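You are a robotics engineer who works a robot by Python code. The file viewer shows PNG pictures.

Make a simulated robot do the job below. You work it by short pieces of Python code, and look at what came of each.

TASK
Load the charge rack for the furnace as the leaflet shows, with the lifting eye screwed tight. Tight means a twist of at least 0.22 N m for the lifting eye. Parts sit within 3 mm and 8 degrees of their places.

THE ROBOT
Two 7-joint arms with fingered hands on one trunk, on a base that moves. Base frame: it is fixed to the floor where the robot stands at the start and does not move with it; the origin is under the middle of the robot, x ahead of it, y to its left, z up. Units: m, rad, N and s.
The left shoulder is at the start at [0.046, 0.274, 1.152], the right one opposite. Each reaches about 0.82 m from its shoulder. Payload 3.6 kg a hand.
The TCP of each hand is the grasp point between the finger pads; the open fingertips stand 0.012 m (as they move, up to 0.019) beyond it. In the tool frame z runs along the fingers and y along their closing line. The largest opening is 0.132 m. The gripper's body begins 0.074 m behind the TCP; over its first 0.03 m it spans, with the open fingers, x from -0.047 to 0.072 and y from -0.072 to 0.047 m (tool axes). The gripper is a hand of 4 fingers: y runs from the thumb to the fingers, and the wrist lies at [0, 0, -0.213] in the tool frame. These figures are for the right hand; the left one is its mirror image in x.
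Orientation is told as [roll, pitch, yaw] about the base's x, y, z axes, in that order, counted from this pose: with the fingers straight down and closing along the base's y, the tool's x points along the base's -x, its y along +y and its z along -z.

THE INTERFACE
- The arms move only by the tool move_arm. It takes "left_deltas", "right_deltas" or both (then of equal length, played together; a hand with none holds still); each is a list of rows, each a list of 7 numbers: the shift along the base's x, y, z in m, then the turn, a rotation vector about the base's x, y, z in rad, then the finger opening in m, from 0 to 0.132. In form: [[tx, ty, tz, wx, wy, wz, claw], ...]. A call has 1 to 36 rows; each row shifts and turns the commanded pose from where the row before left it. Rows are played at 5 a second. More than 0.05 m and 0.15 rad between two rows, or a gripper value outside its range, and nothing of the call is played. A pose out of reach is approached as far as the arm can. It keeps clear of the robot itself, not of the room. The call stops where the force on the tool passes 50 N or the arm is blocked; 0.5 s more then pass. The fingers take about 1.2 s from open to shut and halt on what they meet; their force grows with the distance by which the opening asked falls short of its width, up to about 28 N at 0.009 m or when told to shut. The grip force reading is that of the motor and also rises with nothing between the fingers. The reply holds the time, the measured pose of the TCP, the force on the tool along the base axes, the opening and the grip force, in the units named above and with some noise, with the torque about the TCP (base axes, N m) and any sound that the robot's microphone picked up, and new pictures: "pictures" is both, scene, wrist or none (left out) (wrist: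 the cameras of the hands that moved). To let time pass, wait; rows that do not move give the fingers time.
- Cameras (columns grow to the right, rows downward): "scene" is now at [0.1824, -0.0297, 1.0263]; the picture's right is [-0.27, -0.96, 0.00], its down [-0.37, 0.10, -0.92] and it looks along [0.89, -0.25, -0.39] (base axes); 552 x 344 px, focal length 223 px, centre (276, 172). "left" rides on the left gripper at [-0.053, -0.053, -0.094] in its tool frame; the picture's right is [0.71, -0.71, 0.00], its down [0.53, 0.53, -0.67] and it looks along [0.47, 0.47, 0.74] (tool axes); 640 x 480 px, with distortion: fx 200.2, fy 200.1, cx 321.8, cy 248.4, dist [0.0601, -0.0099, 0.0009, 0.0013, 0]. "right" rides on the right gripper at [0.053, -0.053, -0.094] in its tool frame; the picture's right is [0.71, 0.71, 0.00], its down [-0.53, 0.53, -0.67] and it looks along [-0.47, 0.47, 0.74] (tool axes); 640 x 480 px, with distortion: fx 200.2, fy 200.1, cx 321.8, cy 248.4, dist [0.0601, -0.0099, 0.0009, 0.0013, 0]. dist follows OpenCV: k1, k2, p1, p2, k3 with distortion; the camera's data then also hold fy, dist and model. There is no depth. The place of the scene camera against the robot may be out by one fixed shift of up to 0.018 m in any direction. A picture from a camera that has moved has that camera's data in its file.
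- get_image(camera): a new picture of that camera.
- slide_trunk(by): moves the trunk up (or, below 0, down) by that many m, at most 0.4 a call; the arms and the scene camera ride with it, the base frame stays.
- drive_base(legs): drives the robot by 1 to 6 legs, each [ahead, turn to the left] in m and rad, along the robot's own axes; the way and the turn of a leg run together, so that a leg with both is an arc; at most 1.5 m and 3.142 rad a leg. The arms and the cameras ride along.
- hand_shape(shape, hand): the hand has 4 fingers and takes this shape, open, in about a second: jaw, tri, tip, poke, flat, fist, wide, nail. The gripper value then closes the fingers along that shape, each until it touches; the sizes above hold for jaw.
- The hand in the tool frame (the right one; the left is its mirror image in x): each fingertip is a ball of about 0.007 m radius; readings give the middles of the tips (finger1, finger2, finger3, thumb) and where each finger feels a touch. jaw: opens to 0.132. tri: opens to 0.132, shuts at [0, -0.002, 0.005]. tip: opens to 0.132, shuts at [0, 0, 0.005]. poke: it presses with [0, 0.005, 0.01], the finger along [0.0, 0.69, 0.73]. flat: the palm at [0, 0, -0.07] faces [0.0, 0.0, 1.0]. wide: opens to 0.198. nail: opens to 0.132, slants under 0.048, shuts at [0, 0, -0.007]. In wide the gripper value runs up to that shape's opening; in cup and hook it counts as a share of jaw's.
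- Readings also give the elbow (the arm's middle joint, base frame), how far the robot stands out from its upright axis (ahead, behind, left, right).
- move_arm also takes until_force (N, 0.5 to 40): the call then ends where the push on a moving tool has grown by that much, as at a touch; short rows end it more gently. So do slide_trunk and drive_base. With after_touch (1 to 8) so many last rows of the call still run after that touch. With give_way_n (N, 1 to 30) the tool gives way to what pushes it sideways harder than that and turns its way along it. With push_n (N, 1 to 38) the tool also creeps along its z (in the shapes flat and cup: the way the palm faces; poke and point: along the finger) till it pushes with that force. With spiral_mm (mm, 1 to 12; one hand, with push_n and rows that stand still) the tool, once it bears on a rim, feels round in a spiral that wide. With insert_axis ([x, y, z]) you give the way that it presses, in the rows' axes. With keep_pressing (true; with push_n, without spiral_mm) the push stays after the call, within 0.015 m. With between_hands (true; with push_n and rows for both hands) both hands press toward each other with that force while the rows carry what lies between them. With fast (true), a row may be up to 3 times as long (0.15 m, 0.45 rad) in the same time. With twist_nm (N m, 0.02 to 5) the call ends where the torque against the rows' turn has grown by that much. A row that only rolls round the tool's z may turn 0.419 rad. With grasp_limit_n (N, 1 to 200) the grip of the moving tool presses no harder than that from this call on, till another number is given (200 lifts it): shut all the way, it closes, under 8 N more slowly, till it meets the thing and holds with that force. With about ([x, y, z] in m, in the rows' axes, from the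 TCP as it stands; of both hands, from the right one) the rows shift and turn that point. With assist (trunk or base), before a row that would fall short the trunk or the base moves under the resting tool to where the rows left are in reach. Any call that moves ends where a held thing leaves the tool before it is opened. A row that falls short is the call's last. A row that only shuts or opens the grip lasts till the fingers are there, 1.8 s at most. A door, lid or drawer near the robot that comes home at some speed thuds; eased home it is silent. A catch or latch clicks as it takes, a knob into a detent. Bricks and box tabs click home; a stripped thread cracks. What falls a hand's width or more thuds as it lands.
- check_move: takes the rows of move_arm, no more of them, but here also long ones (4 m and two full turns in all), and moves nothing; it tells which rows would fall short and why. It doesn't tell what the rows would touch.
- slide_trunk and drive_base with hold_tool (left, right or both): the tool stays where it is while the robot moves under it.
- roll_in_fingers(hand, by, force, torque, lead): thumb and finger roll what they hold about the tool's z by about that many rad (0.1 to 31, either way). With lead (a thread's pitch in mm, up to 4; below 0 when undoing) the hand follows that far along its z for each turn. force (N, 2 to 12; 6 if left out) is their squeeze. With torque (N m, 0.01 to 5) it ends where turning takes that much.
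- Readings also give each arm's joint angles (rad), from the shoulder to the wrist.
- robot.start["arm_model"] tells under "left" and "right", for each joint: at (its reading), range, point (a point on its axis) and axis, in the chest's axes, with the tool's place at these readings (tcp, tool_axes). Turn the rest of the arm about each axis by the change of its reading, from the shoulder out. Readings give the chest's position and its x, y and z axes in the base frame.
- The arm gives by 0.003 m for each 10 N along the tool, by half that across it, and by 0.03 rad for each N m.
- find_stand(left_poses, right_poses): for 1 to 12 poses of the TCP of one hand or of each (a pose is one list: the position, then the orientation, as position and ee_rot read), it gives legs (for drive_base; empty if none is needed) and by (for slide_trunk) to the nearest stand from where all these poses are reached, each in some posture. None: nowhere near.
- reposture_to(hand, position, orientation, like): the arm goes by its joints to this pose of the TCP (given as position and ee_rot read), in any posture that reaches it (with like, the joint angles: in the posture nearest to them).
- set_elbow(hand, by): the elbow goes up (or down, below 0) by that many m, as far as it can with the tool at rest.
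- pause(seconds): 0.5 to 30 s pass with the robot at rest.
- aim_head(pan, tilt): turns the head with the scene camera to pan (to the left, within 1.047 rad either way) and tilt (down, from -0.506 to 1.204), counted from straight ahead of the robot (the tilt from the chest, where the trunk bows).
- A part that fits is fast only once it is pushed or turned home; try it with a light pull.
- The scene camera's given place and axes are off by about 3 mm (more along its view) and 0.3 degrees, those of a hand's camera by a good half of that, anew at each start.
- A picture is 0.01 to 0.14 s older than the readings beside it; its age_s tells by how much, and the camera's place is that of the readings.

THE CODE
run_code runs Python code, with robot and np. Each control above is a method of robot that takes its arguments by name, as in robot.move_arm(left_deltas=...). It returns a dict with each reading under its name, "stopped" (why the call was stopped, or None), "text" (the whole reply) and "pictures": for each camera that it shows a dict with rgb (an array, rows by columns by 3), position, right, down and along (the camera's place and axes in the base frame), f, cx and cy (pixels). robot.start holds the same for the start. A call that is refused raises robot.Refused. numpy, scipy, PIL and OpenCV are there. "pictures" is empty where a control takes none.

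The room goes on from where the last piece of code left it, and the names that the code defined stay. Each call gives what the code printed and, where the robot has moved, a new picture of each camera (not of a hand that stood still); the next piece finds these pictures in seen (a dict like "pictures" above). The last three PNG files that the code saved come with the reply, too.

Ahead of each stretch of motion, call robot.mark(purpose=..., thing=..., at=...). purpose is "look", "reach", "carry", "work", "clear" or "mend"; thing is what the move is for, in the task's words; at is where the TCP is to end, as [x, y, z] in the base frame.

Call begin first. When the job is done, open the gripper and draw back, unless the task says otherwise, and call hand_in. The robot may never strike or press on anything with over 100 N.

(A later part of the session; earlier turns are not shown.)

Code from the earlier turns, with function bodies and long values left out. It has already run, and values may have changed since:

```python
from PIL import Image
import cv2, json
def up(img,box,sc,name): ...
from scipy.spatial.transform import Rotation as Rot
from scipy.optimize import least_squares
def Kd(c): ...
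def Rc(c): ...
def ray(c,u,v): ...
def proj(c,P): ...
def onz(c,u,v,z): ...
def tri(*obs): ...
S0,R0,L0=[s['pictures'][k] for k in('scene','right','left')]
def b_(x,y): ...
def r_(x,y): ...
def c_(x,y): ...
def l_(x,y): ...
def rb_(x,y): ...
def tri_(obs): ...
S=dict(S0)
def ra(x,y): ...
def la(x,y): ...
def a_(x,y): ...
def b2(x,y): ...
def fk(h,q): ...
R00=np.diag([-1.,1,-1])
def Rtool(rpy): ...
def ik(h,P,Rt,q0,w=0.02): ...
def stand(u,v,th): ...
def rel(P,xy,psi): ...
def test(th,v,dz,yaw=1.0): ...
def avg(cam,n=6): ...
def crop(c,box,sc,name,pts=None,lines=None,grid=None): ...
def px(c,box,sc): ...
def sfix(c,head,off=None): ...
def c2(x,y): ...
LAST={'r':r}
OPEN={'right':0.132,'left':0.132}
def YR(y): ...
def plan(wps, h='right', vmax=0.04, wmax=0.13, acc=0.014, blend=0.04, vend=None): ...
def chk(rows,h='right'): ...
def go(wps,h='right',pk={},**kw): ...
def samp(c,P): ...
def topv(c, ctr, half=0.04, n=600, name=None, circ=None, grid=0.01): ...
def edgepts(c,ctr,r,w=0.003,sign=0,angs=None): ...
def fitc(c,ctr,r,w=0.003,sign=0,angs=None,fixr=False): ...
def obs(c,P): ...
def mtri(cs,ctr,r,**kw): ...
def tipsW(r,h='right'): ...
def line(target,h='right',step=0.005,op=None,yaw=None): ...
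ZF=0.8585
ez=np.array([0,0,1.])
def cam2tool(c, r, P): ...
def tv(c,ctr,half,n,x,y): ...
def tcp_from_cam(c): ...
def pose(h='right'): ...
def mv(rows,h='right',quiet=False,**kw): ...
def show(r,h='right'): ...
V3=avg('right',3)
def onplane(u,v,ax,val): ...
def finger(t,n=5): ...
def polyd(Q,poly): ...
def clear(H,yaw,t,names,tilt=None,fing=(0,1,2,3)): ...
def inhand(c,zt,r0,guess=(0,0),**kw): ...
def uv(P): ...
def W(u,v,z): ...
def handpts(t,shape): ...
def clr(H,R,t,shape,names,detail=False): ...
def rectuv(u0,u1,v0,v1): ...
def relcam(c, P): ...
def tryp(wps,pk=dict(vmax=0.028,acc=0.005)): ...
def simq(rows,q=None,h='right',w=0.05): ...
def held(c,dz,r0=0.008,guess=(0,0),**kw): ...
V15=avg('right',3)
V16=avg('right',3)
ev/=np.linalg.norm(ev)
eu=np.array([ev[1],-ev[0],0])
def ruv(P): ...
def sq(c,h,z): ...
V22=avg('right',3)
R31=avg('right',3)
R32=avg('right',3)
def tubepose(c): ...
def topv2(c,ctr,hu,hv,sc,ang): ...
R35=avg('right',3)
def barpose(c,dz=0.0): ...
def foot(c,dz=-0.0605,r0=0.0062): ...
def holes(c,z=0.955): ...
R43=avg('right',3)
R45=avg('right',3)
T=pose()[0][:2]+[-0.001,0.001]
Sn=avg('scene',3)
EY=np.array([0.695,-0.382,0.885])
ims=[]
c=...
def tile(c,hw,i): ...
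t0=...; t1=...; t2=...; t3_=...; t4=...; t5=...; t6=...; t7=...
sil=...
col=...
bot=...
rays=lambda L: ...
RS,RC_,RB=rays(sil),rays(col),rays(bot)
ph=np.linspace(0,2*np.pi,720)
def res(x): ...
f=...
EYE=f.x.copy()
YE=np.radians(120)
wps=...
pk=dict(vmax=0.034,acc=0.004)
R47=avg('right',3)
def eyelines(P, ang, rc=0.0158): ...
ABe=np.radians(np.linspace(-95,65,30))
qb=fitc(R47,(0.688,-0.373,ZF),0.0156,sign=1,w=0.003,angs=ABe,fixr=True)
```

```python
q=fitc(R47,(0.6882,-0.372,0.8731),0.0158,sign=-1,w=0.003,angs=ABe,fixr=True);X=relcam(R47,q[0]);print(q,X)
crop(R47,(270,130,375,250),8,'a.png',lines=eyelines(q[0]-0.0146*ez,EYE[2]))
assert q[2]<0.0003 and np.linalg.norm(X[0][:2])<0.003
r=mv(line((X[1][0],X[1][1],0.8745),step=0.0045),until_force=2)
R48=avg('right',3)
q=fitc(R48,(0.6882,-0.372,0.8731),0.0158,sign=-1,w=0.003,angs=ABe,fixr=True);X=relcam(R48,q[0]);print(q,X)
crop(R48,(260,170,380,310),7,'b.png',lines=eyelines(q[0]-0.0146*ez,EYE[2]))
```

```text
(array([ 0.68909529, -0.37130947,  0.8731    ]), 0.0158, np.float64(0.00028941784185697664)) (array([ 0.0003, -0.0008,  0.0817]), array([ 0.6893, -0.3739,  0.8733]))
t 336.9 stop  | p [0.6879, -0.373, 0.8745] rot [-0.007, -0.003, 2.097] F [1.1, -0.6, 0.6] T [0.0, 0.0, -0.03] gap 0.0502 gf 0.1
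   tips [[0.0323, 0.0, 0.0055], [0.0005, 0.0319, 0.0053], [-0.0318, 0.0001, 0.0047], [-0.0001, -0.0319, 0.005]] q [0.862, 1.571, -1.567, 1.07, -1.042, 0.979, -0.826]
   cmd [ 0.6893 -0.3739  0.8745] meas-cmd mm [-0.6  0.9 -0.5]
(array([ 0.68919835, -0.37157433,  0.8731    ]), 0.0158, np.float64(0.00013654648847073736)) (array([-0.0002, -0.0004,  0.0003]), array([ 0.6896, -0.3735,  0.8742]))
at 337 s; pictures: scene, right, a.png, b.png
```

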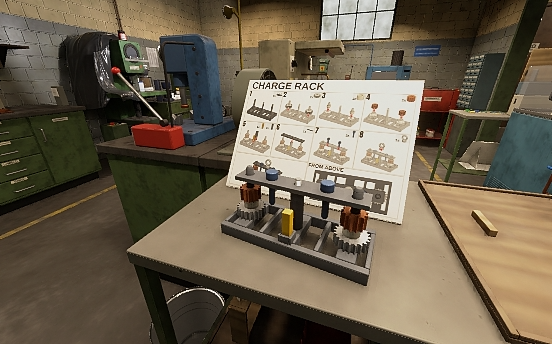

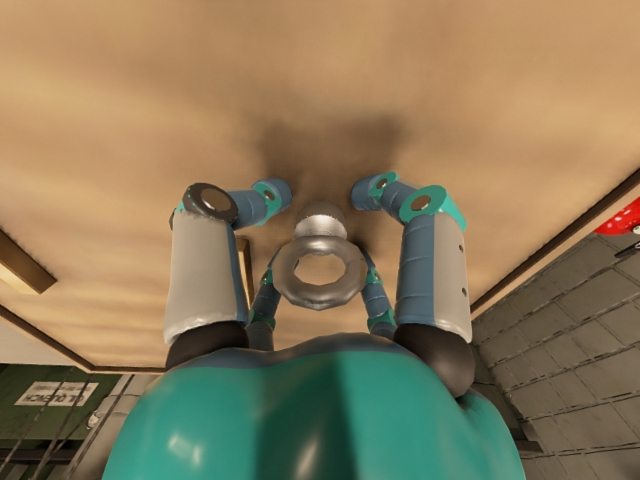

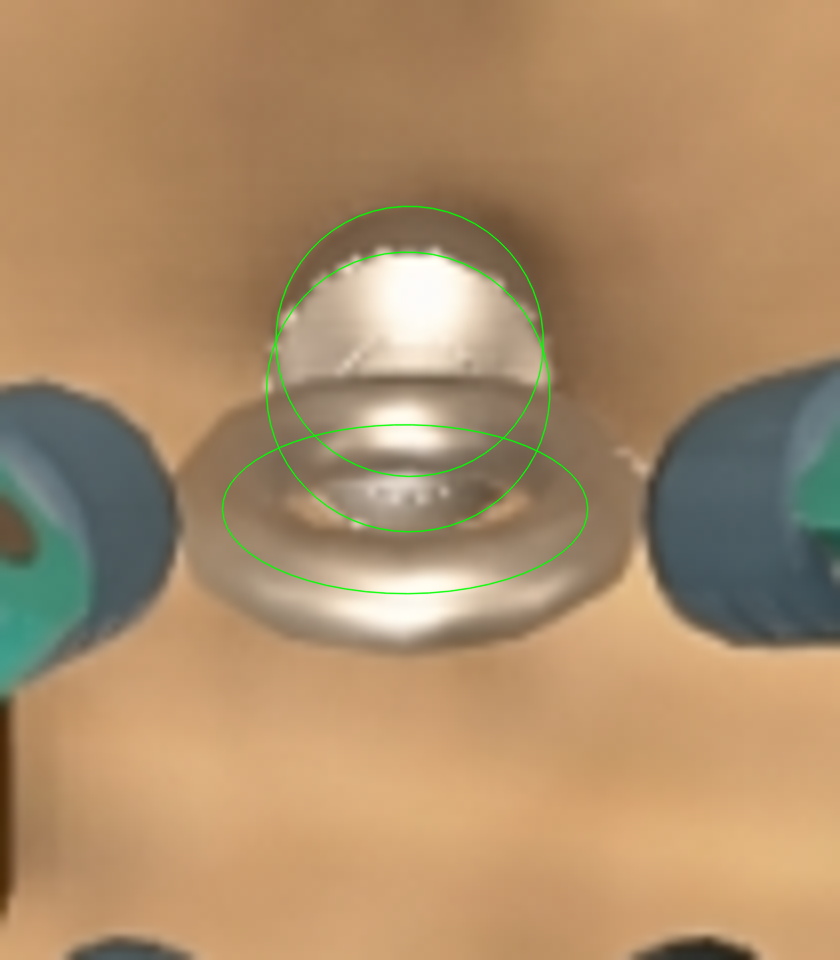

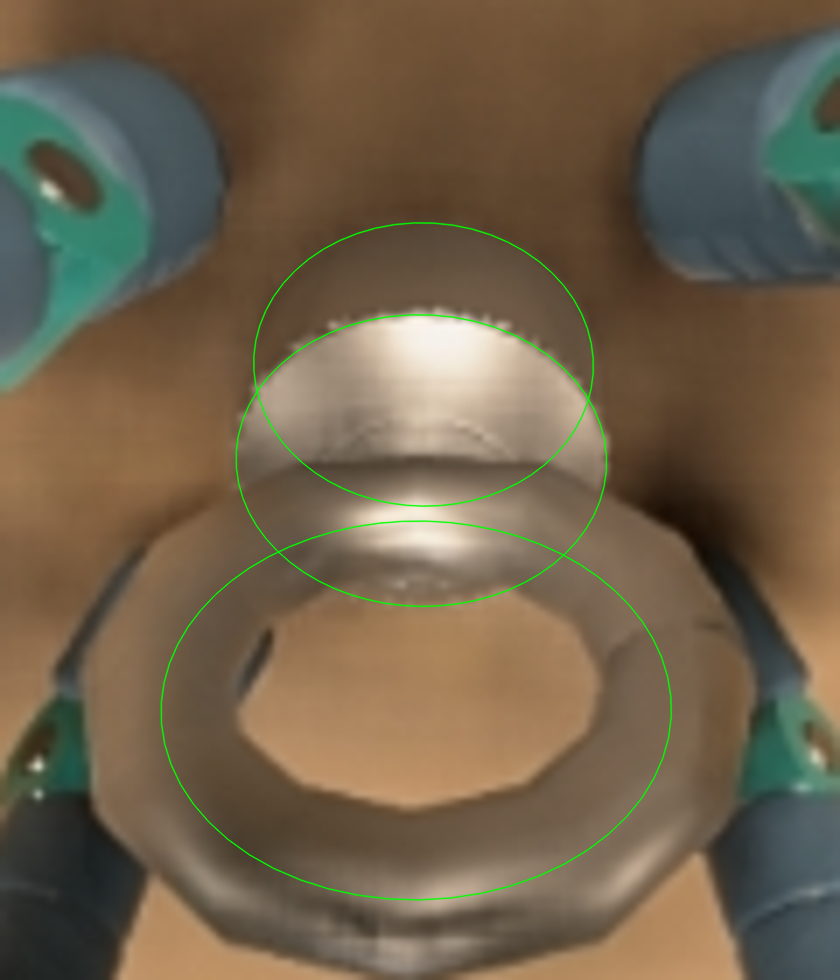

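```python
r=mv([[0.0002,0.0003,-0.0008,0,0,0,0.038],[0,0,0,0,0,0,0.0]],grasp_limit_n=22)
R49=avg('right',3)
def collar(c,dz=0.0):
    p,Rt=tcp_from_cam(c);a0=np.arctan2(*(c['position']-p)[[1,0]])
    q=fitc(c,p+Rt@[-0.001,0,0]+[0,0,dz],0.0158,sign=-1,w=0.003,angs=a0+np.radians(np.linspace(-28,28,24)),fixr=True)
    return q[0],(Rt.T@(q[0]-p)).round(4),round(q[2],5),p.round(4)
print(collar(R49))
crop(R49,(260,170,380,310),7,'a.png',lines=eyelines(collar(R49)[0]-0.0146*ez,EYE[2]))
assert r['right_grasp_force']>15 and all(t is not None for t in r['right_touch'])
robot.mark(purpose='carry',thing='lifting eye',at=[0.7335,0.1945,0.983])
p=pose()[0]
r=go([(p+0.04*ez,None,None)],pk=dict(vmax=0.012,acc=0.004),quiet=True)
Y0=5.3;cd=np.array([np.cos(Y0+3.927),np.sin(Y0+3.927),0])
ST=np.array([0.7335,0.1945,0.9686])
wps=[((0.685,-0.35,1.0),2.3,None),((0.655,-0.05,1.06),3.7,None),(ST-0.022*cd+0.09*ez-0.03*ev,4.9,None),(ST-0.025*cd+0.05*ez,Y0,None)]
pk=dict(vmax=0.03,acc=0.005,wmax=0.145)
print(len(plan(wps,**pk)),tryp(wps,pk))
for o in simq(plan(wps,**pk))[::6]:print(o)
```

```text
t 338.4 stop  | p [0.6864, -0.3738, 0.8727] rot [-0.007, -0.003, 2.097] F [-0.1, 0.0, 0.0] T [-0.01, -0.03, 0.02] gap 0.0356 gf 21.6
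   tips [[0.0193, 0.0003, 0.0032], [0.0002, 0.0181, 0.0031], [-0.0194, -0.0004, 0.0026], [-0.0002, -0.0202, 0.0034]] q [0.86, 1.571, -1.567, 1.07, -1.042, 0.976, -0.824]
   right_touch : [[0.015, -0.002, 0.003], [-0.0006, 0.0142, 0.0022], [-0.0174, -0.0004, 0.0035], [-0.0012, -0.0177, 0.0025]]
   cmd [ 0.6895 -0.3736  0.8737] meas-cmd mm [-2.4  0.2 -0.6]
(array([ 0.68818928, -0.37104284,  0.87347932]), array([-0.0014, -0.0013,  0.    ]), np.float64(0.00019), array([ 0.6878, -0.3729,  0.8735]))
30 every row is in reach
(array([ 0.93,  1.65, -1.54,  1.14, -1.09,  1.06, -0.79]), np.float64(0.0), array([ 0.45, -0.28,  1.26]))
(array([ 1.09,  1.84, -1.45,  1.5 , -1.24,  1.23, -0.89]), np.float64(0.0), array([ 0.41, -0.29,  1.31]))
(array([ 1.23,  1.8 , -1.33,  1.99, -1.37,  1.35, -1.08]), np.float64(0.0), array([ 0.42, -0.28,  1.31]))
(array([ 1.39,  1.39, -1.26,  2.02, -1.41,  1.49, -1.43]), np.float64(0.0), array([ 0.53, -0.22,  1.29]))
(array([ 1.49,  0.9 , -1.28,  1.63, -1.48,  1.55, -2.16]), np.float64(0.0), array([ 0.61, -0.1 ,  1.27]))
at 340 s; pictures: scene, right, a.png
```

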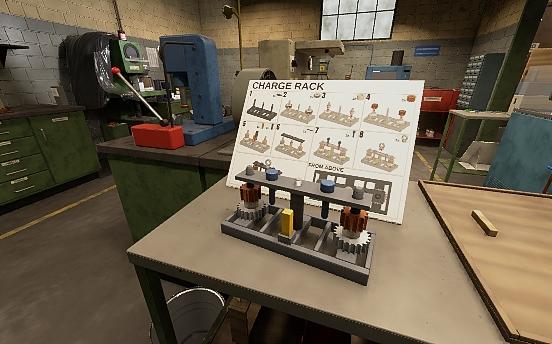

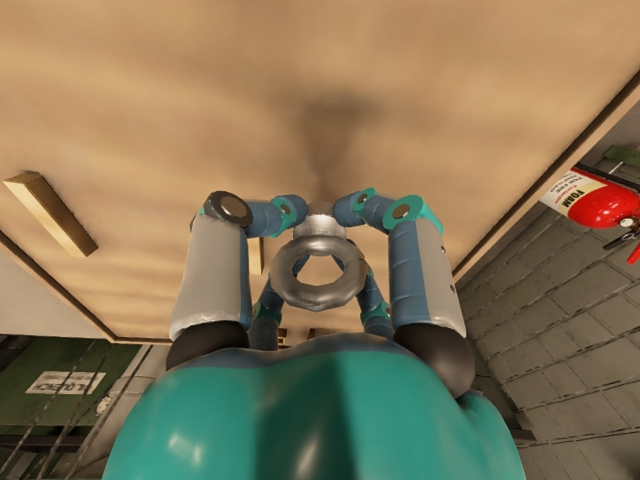

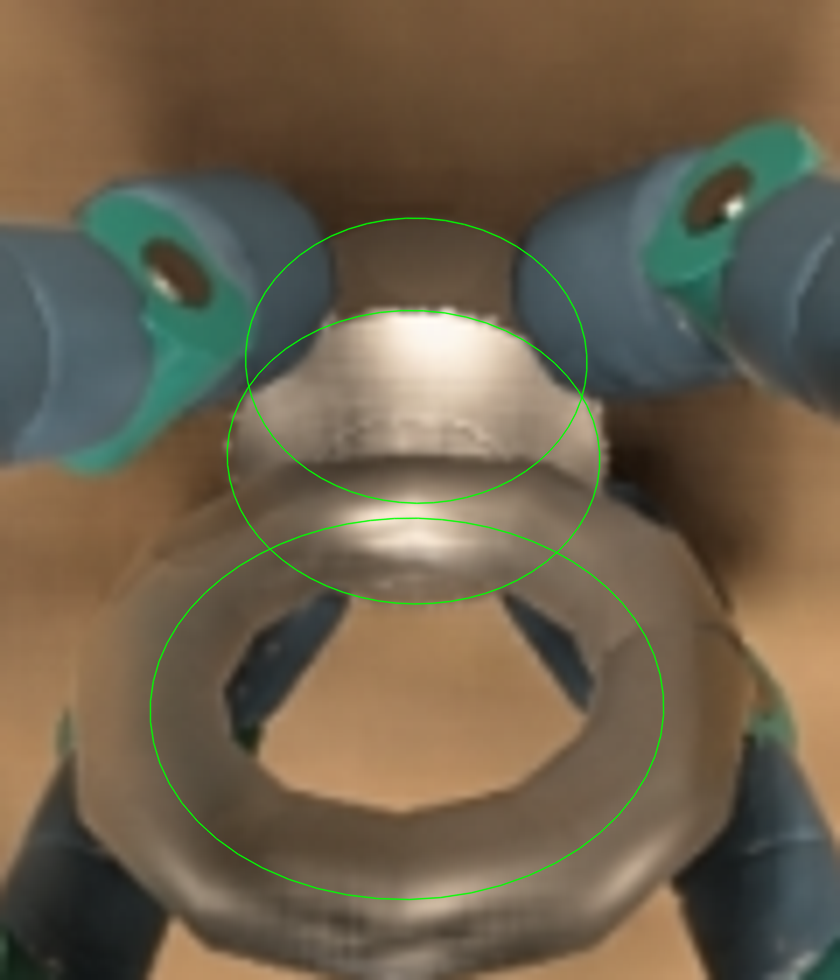

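```python
r=go(wps,pk=pk)
V35=avg('right',4);Sr=avg('scene',3)
cl=collar(V35);print(cl)
q=fitc(V35,ST,0.0051,w=0.002);print(q)
Image.fromarray(np.hstack([crop(V35,(270,120,380,310),5,None,lines=eyelines(cl[0]-0.0146*ez,EYE[2]+Y0-YE),pts=[ST]),cv2.resize(topv(V35,ST,half=.015,n=500,circ=[.0051]),(950,950))])).save('a.png')
crop(Sr,(265,110,340,210),9,'b.png')
```

```text
t 346.5 stop  | p [0.7562, 0.1889, 1.0187] rot [-0.004, -0.001, -0.979] F [0.3, -0.1, -1.4] T [0.0, -0.02, -0.01] gap 0.0355 gf 22.9
   tips [[0.0193, 0.0003, 0.0032], [0.0002, 0.0181, 0.0031], [-0.0194, -0.0004, 0.0026], [-0.0002, -0.0202, 0.0034]] q [1.449, 0.784, -1.295, 1.513, -1.541, 1.524, -2.539]
   right_touch : [[0.0148, -0.0004, 0.0034], [0.0006, 0.0148, 0.0021], [-0.0167, 0.0, 0.0025], [-0.001, -0.0158, 0.004]]
   cmd [0.758  0.1896 1.0186] meas-cmd mm [-2. -0.  0.]
(array([0.75624005, 0.18899962, 1.01857154]), array([-0.0012, -0.0004,  0.    ]), np.float64(0.00011), array([0.7559, 0.1902, 1.0186]))
(array([0.73196124, 0.19448008, 0.9686    ]), np.float64(0.005055413834266944), np.float64(4.30825337127223e-05))
at 346 s; pictures: scene, right, a.png, b.png
```

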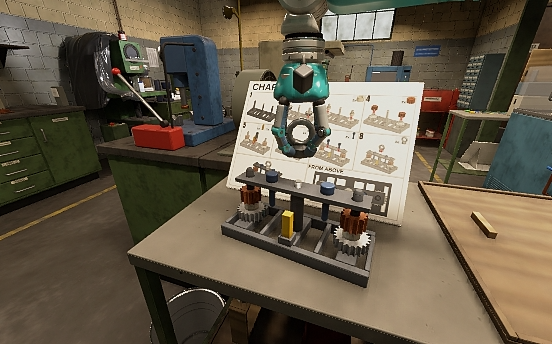

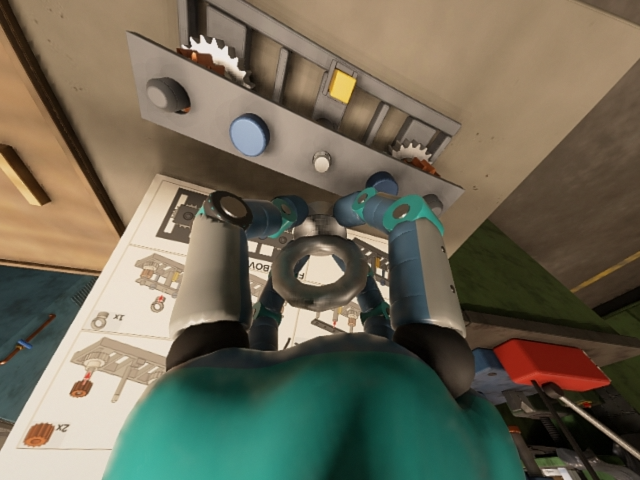

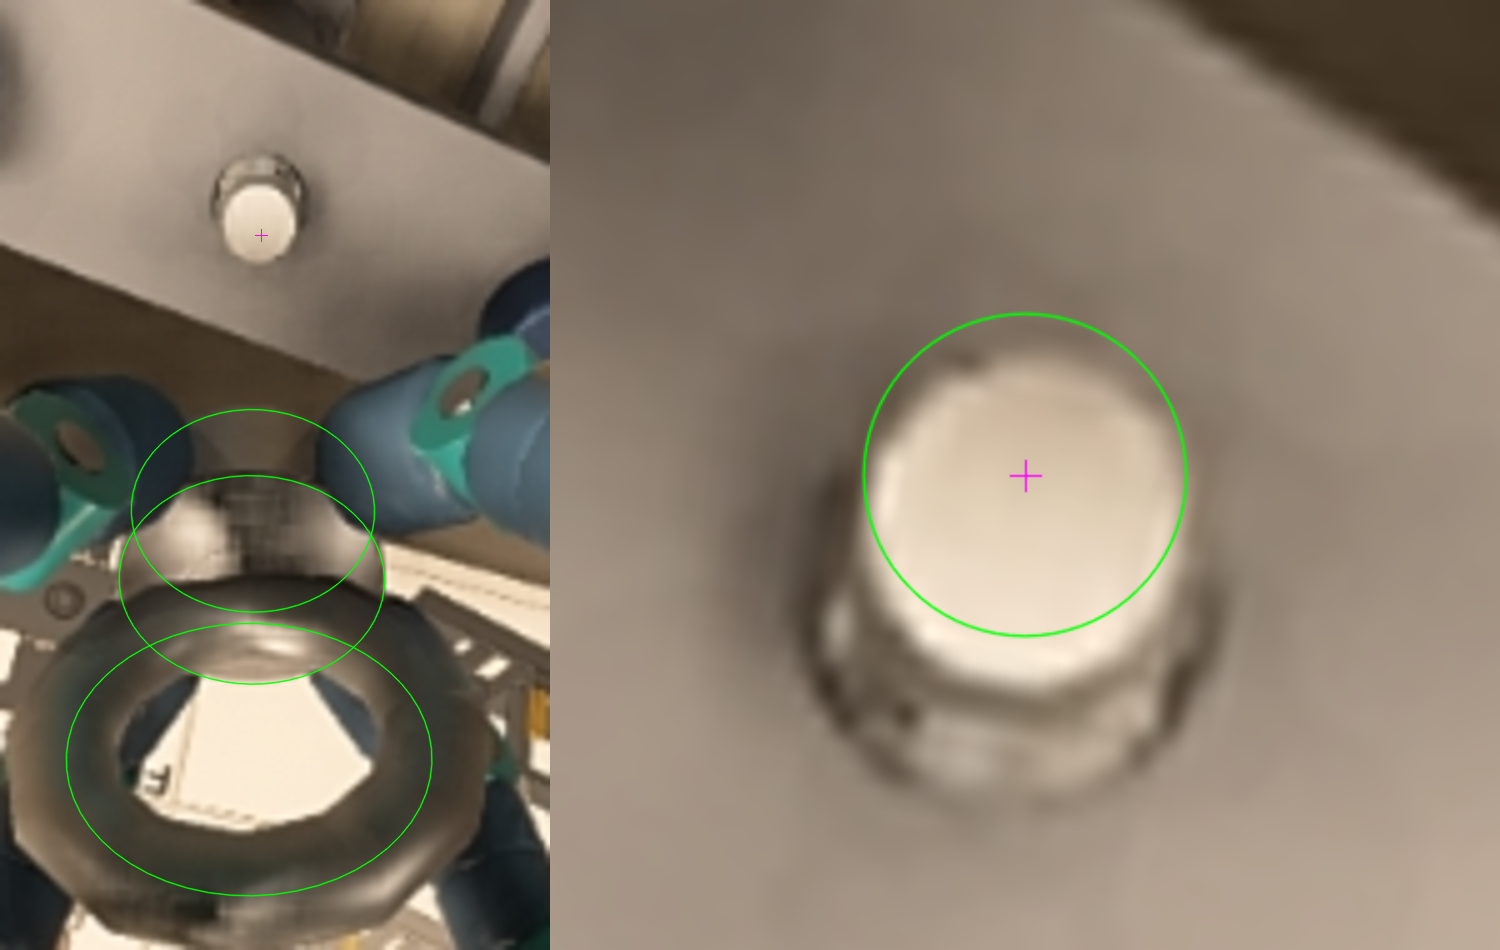

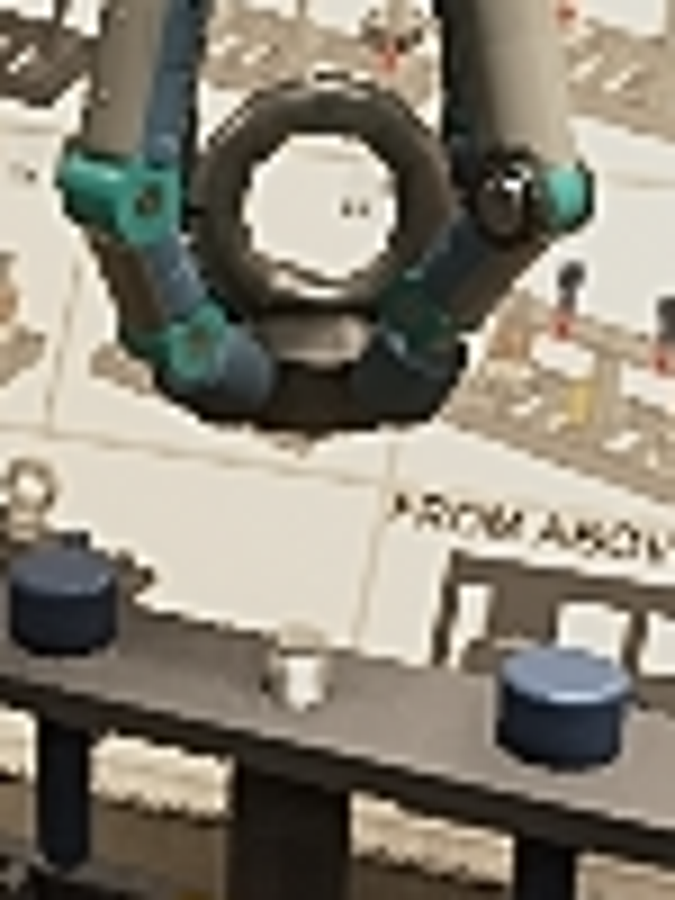

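```python
T=np.array([0.7350,0.1952])
r=go([((*T,1.005),None,None),((*T,0.992),None,None)],pk=dict(vmax=0.008,acc=0.004))
Ss=avg('scene',4);V36=avg('right',3)
r=mv(line((*T,0.974),step=0.002),until_force=3)
St=avg('scene',4);V37=avg('right',3)
Image.fromarray(np.hstack([crop(c,(272,135,328,205),12,None) for c in(Ss,St)])).save('a.png')
Image.fromarray(np.hstack([crop(c,(260,150,380,310),5,None) for c in(V36,V37)])).save('b.png')
```

```text
t 348.4 stop  | p [0.7323, 0.1956, 0.9927] rot [-0.003, 0.0, -0.981] F [0.5, 0.0, -2.3] T [0.01, -0.01, -0.01] gap 0.0355 gf 21.8
   tips [[0.0193, 0.0003, 0.0032], [0.0002, 0.0181, 0.0031], [-0.0194, -0.0004, 0.0026], [-0.0002, -0.0202, 0.0034]] q [1.405, 0.782, -1.318, 1.604, -1.583, 1.482, -2.454]
   right_touch : [[0.0148, -0.0012, 0.0031], [0.0014, 0.0153, 0.0027], [-0.0161, 0.0005, 0.0025], [-0.0012, -0.0161, 0.0032]]
   cmd [0.735  0.1952 0.992 ] meas-cmd mm [-2.2  1.   0.2]
t 350.5 stop stopped in row 8 (right hand): the force on the tool changed by as muc | p [0.7333, 0.1942, 0.9777] rot [-0.003, 0.0, -0.981] F [-1.7, -0.5, -0.8] T [0.0, 0.01, -0.04] gap 0.0355 gf 22.1
   tips [[0.0193, 0.0003, 0.0032], [0.0002, 0.0181, 0.0031], [-0.0194, -0.0004, 0.0026], [-0.0002, -0.0202, 0.0034]] q [1.386, 0.773, -1.328, 1.599, -1.602, 1.463, -2.457]
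   right_touch : [[0.0161, -0.0003, 0.0031], [0.001, 0.0148, 0.0031], [-0.0159, 0.0002, 0.0027], [-0.0001, -0.0169, 0.0034]]
   cmd [0.735  0.1952 0.9782] meas-cmd mm [-2.2 -0.2  0. ]
at 351 s; pictures: scene, right, a.png, b.png
```

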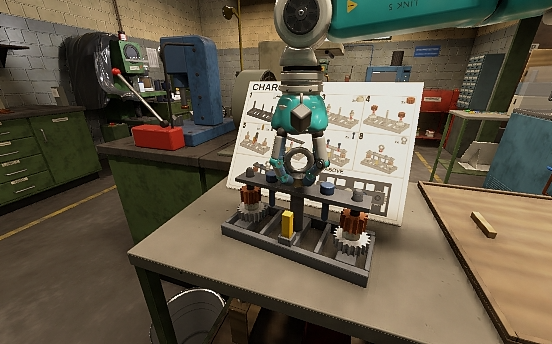

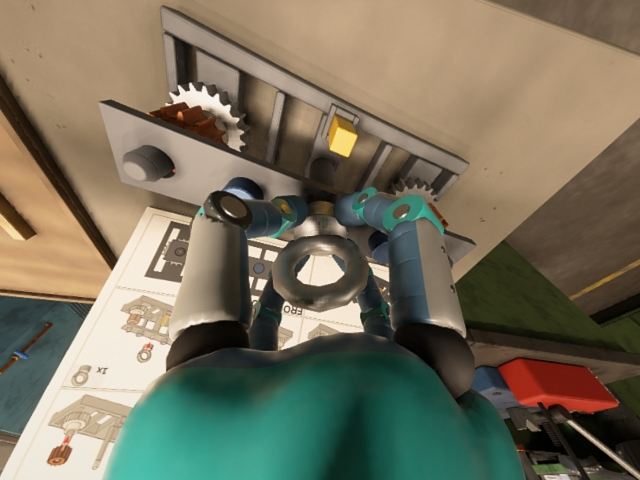

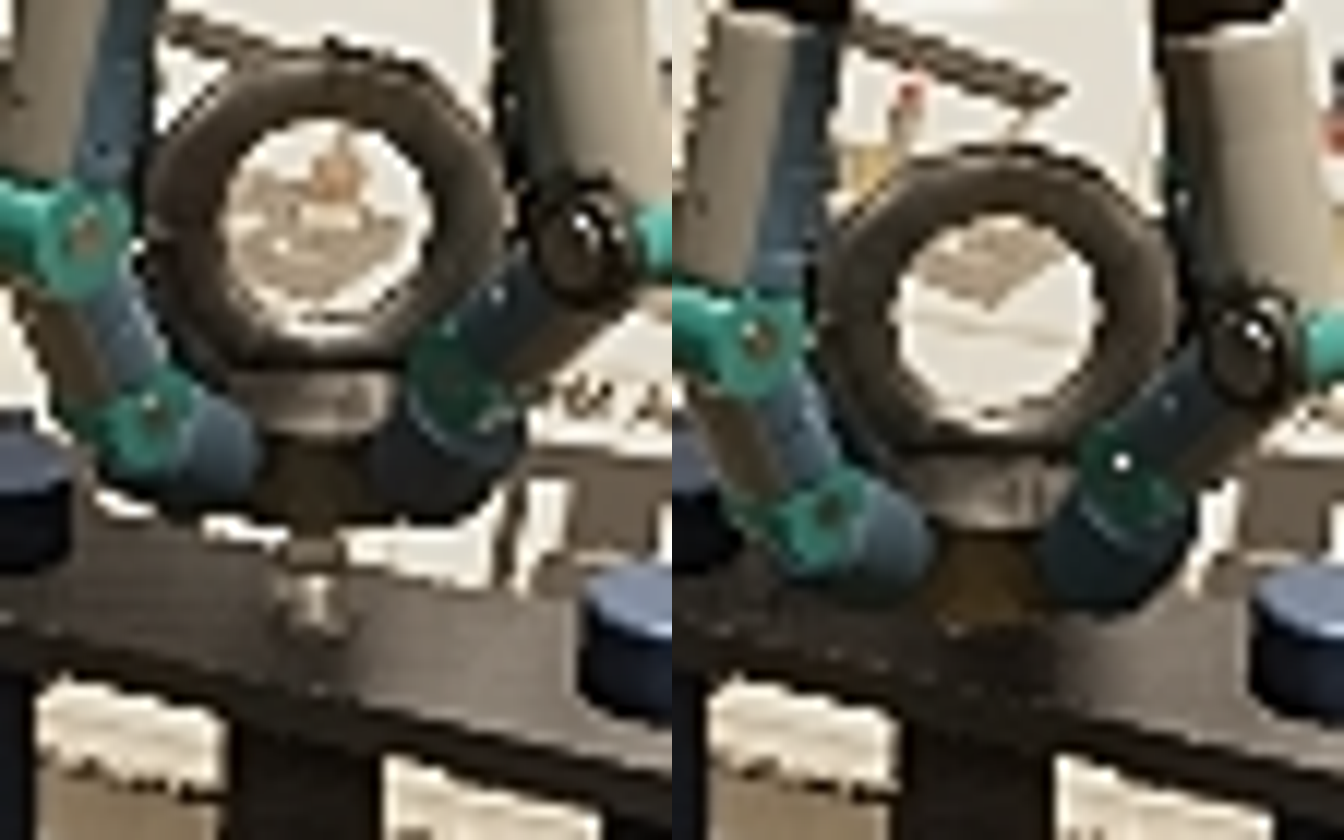

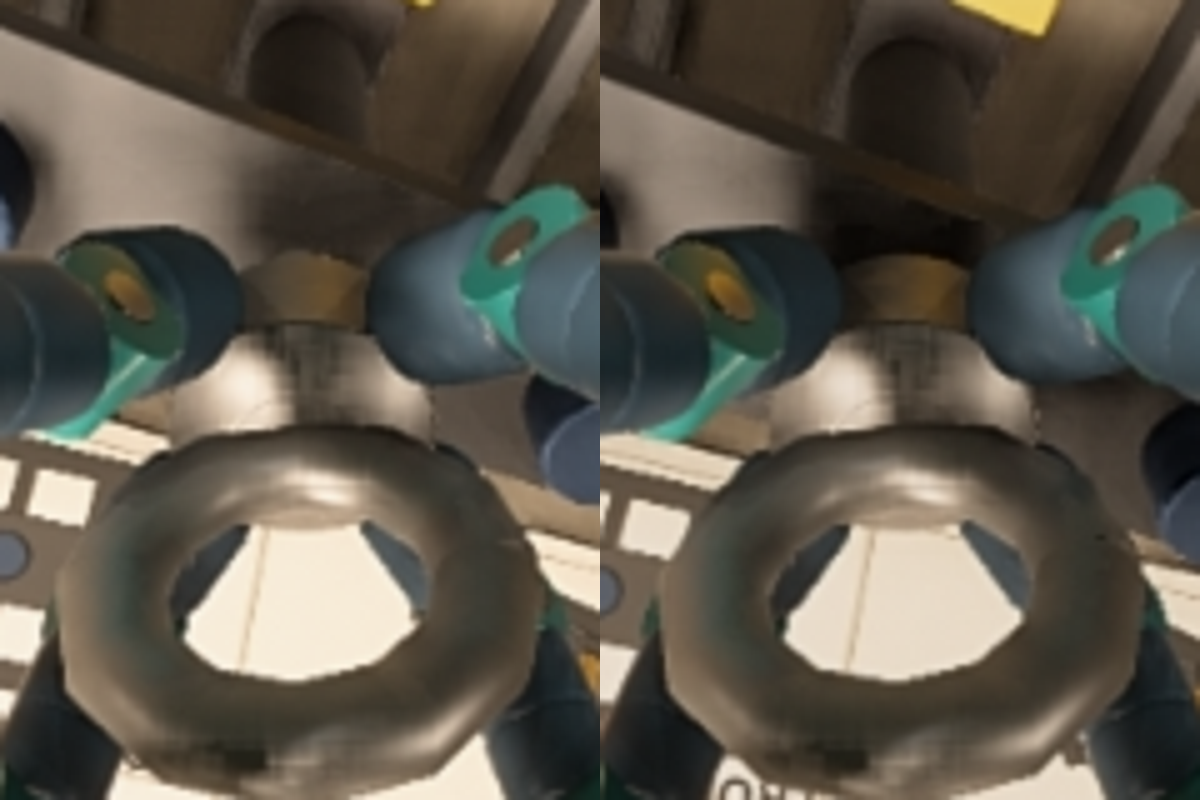

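```python
robot.mark(purpose='work',thing='lifting eye',at=[0.7344,0.195,0.977])
AX=np.array([0.7344,0.1950])+ (pose()[1].as_matrix()@R00@[0,-0.001,0])[:2]   # eye axis in commanded terms
def turnrows(total,n,ecc,op,lead=0.0,first=(0,0,0)):
    p,R=pose();rows=[];e=R.as_matrix()@R00@np.array([*ecc,0])
    for i in range(n):
        w=total/n;e2=Rot.from_euler('z',w).apply(e);d=e-e2;e=e2
        if i==0:d=d+first
        rows.append([float(d[0]),float(d[1]),float(d[2]+lead*w/(2*np.pi)),0,0,float(w),op])
    return rows
rows=turnrows(-5.1,35,(0,-0.001),0.0,first=(-0.0006,-0.0002,0))
print(chk(rows))
p_before=pose()[0]
r=mv(rows,push_n=3,twist_nm=0.18)
print(r['text'].split('\n')[-6:])
```

```text
True
t 358.0 stop  | p [0.7324, 0.1948, 0.9765] rot [-0.008, 0.003, 0.197] F [0.6, 0.2, 1.8] T [0.02, -0.01, 0.05] gap 0.036 gf 21.5
   tips [[0.0193, 0.0003, 0.0032], [0.0002, 0.0181, 0.0031], [-0.0194, -0.0004, 0.0026], [-0.0002, -0.0202, 0.0034]] q [1.304, 0.747, -1.21, 1.602, -1.684, 1.55, 2.649]
   right_touch : [[0.0156, 0.0002, 0.0029], [0.0001, 0.0151, 0.0029], [-0.0165, 0.0002, 0.0032], [-0.0009, -0.0158, 0.0031]]
   cmd [0.7322 0.1951 0.9765] meas-cmd mm [0. 0. 0.]
['trunk travel left (down, up): [-0.499, 0.176]', 'robot x, y, heading: [0.2242, 0.2719, 0.177]', 'stands out: [0.552, 0.257, 0.373, 0.468]', 'chest position: [0.229, 0.2698, 1.2226]', 'chest axes: [[0.984, 0.1776, -0.0112], [-0.1776, 0.9841, 0.0001], [0.011, 0.0019, 0.9999]]', 'head pan, tilt: [-0.276, 0.396]']
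at 358 s; pictures: scene, right
```

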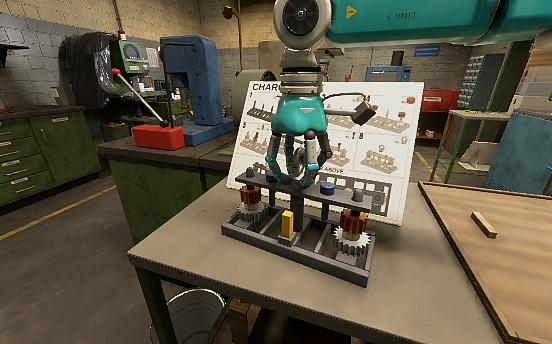

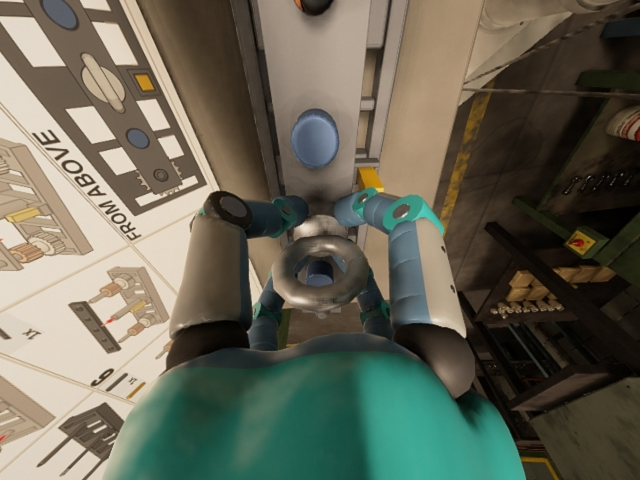

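```python
V38=avg('right',3);Su=avg('scene',3)
r=mv([[0,0,0.0013,0,0,0,0.],[0,0,0.0013,0,0,0,0.],[0,0,0,0,0,0,0.],[0,0,0,0,0,0,0.],[0,0,0,0,0,0,0.]])
V39=avg('right',3)
Image.fromarray(np.hstack([crop(c,(272,135,328,205),12,None) for c in(St,Su)])).save('a.png')
```

```text
t 359.5 stop  | p [0.7324, 0.1948, 0.977] rot [-0.007, 0.001, 0.202] F [0.18, -0.31, -6.07] T [0.05, 0.0, 0.02] gap 0.0356 gf 22.1
   tips [[0.0193, 0.0003, 0.0032], [0.0002, 0.0181, 0.0031], [-0.0194, -0.0004, 0.0026], [-0.0002, -0.0202, 0.0034]] q [1.304, 0.749, -1.21, 1.604, -1.682, 1.552, 2.648]
   right_touch : [[0.0157, 0.0003, 0.0033], [-0.0003, 0.0152, 0.0033], [-0.0168, 0.0003, 0.0029], [-0.0005, -0.0165, 0.0025]]
   cmd [0.7322 0.1951 0.9791] meas-cmd mm [ 0.4 -0.3 -1.1]
at 360 s; pictures: scene, a.png
```

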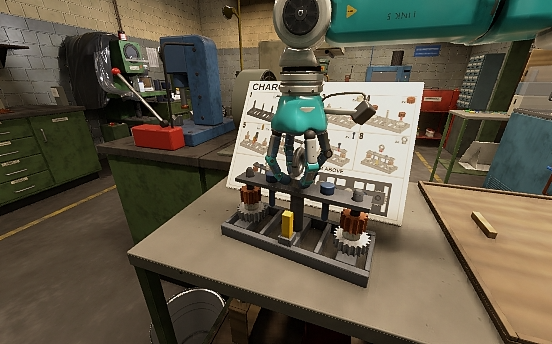

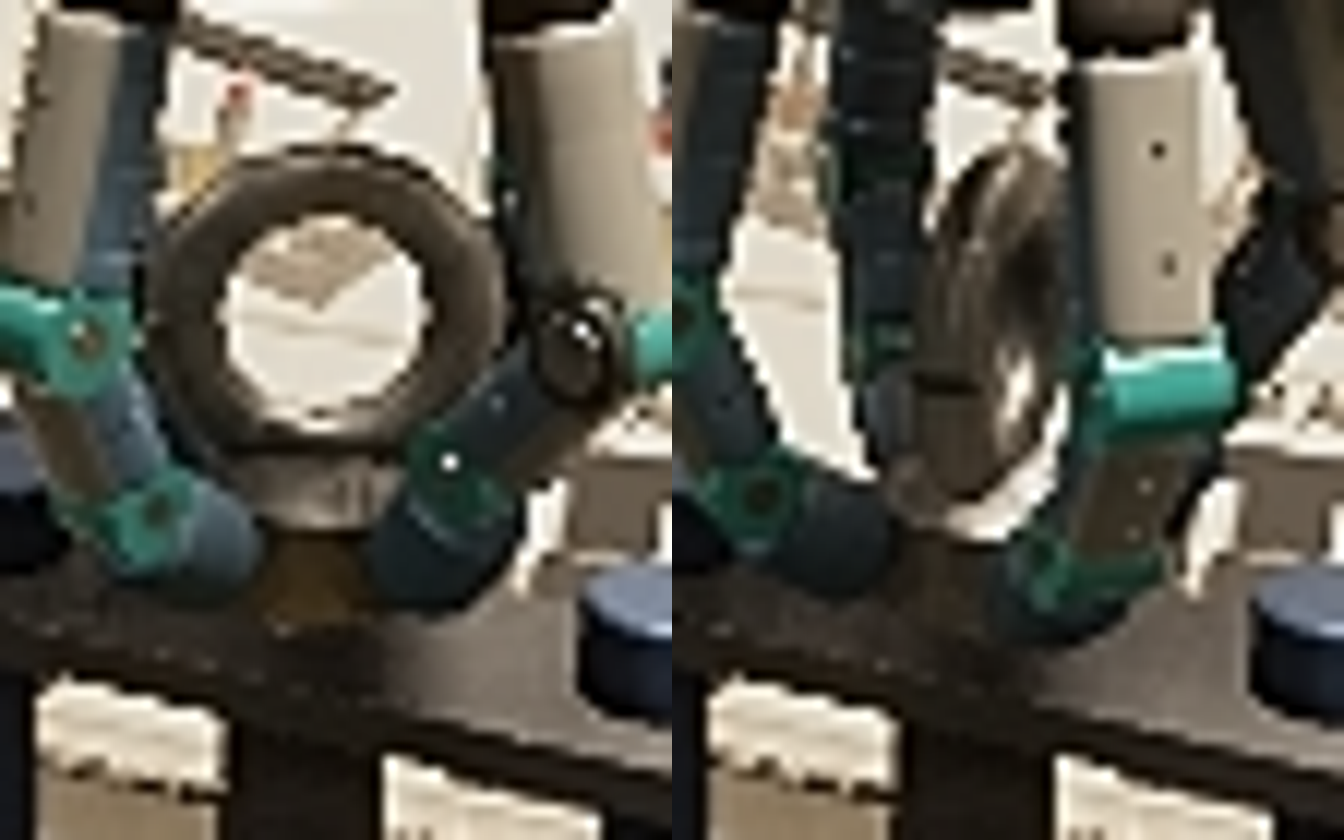

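```python
import inspect
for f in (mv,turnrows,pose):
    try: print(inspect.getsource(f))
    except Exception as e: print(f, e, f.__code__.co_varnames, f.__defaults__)
print(pose()[0], pose()[1].as_euler('xyz'), OPEN)
print(LAST['text'])
c=avg('scene',3)
crop(c,(262,125,338,215),9,'a.png')
```

```text
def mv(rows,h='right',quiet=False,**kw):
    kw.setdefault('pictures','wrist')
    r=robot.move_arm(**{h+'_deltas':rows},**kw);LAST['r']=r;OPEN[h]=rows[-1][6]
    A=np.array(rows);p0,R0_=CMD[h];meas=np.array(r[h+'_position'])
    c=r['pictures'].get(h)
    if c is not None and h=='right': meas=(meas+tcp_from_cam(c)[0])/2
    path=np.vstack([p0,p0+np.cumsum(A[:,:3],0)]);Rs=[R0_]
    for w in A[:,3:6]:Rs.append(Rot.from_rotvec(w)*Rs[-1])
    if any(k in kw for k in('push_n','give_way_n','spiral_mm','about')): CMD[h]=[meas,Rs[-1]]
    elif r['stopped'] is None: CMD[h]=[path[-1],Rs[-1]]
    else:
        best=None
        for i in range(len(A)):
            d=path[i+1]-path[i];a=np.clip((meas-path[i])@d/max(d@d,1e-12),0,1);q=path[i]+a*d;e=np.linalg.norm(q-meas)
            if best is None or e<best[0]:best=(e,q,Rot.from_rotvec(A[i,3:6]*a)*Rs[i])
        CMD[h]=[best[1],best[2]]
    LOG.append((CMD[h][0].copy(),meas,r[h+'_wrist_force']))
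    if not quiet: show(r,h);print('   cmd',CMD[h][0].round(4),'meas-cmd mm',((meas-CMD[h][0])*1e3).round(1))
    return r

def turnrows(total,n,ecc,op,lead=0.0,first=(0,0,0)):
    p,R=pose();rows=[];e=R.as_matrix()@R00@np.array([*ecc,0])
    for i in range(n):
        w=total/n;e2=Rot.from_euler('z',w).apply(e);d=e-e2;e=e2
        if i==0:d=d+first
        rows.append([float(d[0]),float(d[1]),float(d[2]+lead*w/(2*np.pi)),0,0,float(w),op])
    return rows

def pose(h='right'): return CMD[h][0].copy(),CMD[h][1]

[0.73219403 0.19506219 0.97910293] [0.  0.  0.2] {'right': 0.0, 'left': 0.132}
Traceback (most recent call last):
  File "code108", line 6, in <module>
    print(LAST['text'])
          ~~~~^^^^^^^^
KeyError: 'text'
at 360 s; pictures: none, as the robot has not moved
```

```python
print(LAST['r']['text'])
c=avg('scene',3)
crop(c,(262,125,338,215),9,'a.png')
c2=avg('right',2)
from PIL import Image
Image.fromarray(np.clip(c2['rgb'],0,255).astype('uint8')).resize((1280,960),Image.LANCZOS).save('b.png')
```

```text
clock: 359.5
left_position: [0.6717, 0.4611, 1.3384]
left_ee_rot: [-0.001, 0.0, 0.179]
left_wrist_force: [-0.2, 0.0, -0.4]
left_mean force: [-0.11, 0.26, -0.2]
left_torque: [0.01, 0.01, -0.04]
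left_finger_gap: 0.1319
left_grasp_force: 0.0
left_shape: jaw
left_fingertips: [[-0.0728, 0.0, 0.0045], [0.0003, 0.073, 0.0046], [0.0726, -0.0004, 0.0048], [0.0006, -0.0728, 0.0047]]
left_joint angles: [2.073, 0.644, -1.206, 1.033, -1.166, 2.009, -0.606]
left_elbow: [0.4687, 0.6246, 1.4195]
right_position: [0.7324, 0.1948, 0.977]
right_ee_rot: [-0.007, 0.001, 0.202]
right_wrist_force: [-1.0, -0.7, -6.2]
right_mean force: [0.18, -0.31, -6.07]
right_torque: [0.05, 0.0, 0.02]
right_finger_gap: 0.0356
right_grasp_force: 22.1
right_shape: jaw
right_fingertips: [[0.0193, 0.0003, 0.0032], [0.0002, 0.0181, 0.0031], [-0.0194, -0.0004, 0.0026], [-0.0002, -0.0202, 0.0034]]
right_touch: [[0.0157, 0.0003, 0.0033], [-0.0003, 0.0152, 0.0033], [-0.0168, 0.0003, 0.0029], [-0.0005, -0.0165, 0.0025]]
right_joint angles: [1.304, 0.749, -1.21, 1.604, -1.682, 1.552, 2.648]
right_elbow: [0.6169, -0.071, 1.2035]
right joints allow a turn about the tool's z of: [0.349, -5.585]
trunk travel left (down, up): [-0.499, 0.176]
robot x, y, heading: [0.2242, 0.2719, 0.177]
stands out: [0.553, 0.257, 0.373, 0.468]
chest position: [0.2305, 0.2697, 1.2223]
chest axes: [[0.984, 0.1776, -0.0116], [-0.1776, 0.9841, 0.0002], [0.0115, 0.0019, 0.9999]]
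head pan, tilt: [-0.276, 0.396]
at 360 s; pictures: a.png, b.png
```

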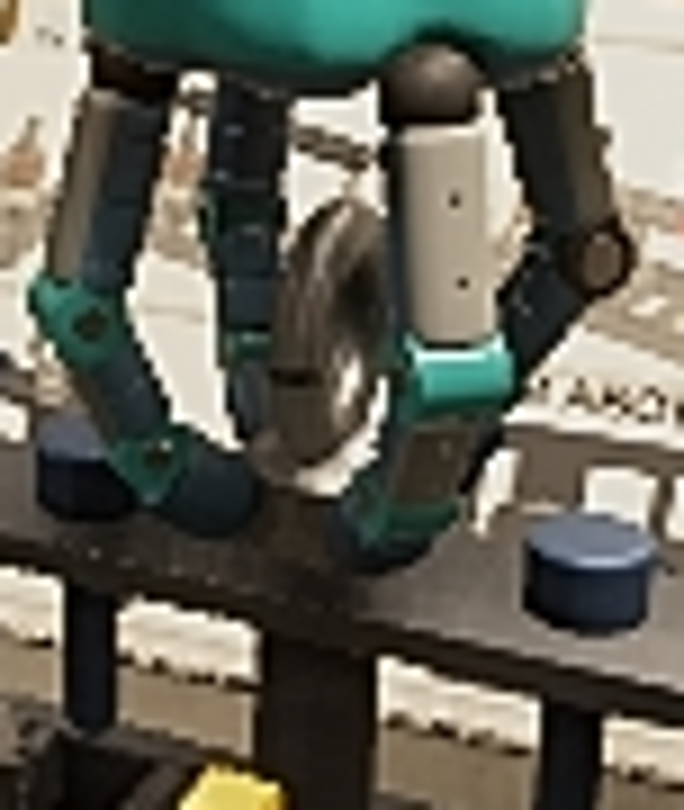

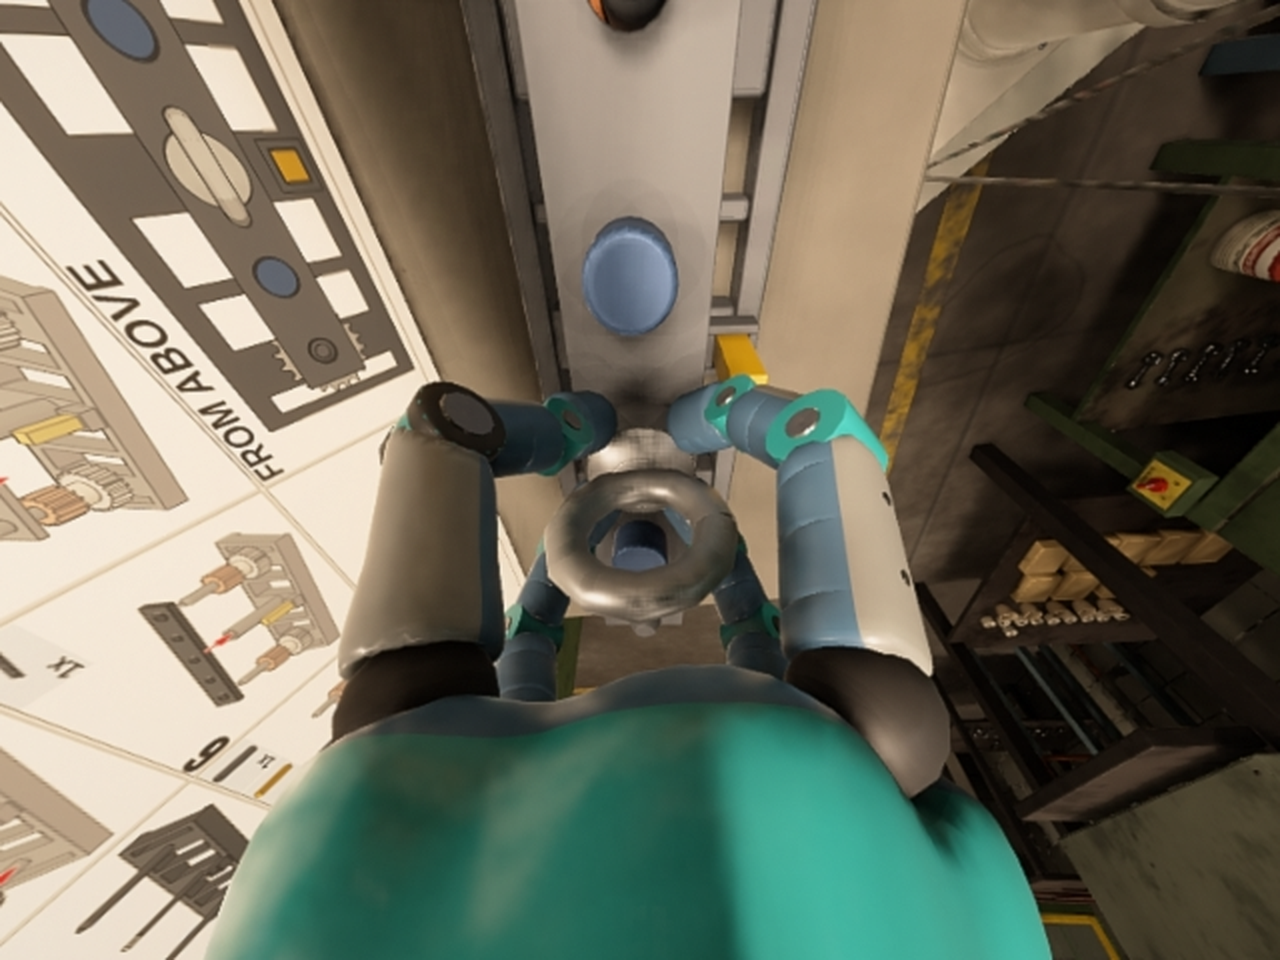

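```python
print(c['position'], c2['position'], tcp_from_cam(c2)[0])
def ringl(cx,cy,zu,ang):
    t=np.linspace(0,2*np.pi,60);d=np.array([np.cos(ang),np.sin(ang),0]);z=np.array([0,0,1.])
    C=np.array([cx,cy,zu+0.0392]);L=[]
    for R in(0.0128,0.0238): L.append(C+R*(np.outer(np.cos(t),d)+np.outer(np.sin(t),z)))
    for zz in(zu,zu+0.0146): L.append(np.c_[cx+0.0158*np.cos(t),cy+0.0158*np.sin(t),zz+0*t])
    return L
L=ringl(0.733,0.1945,0.962,0.2-np.pi/4)
crop(c,(272,135,328,205),12,'a.png',lines=L)
crop(c2,(250,180,390,330),6,'b.png',lines=L)
```

```text
[0.4103 0.2721 1.1276] [0.6916 0.1333 1.073 ] [0.73274081 0.19473675 0.97902656]
at 360 s; pictures: a.png, b.png
```

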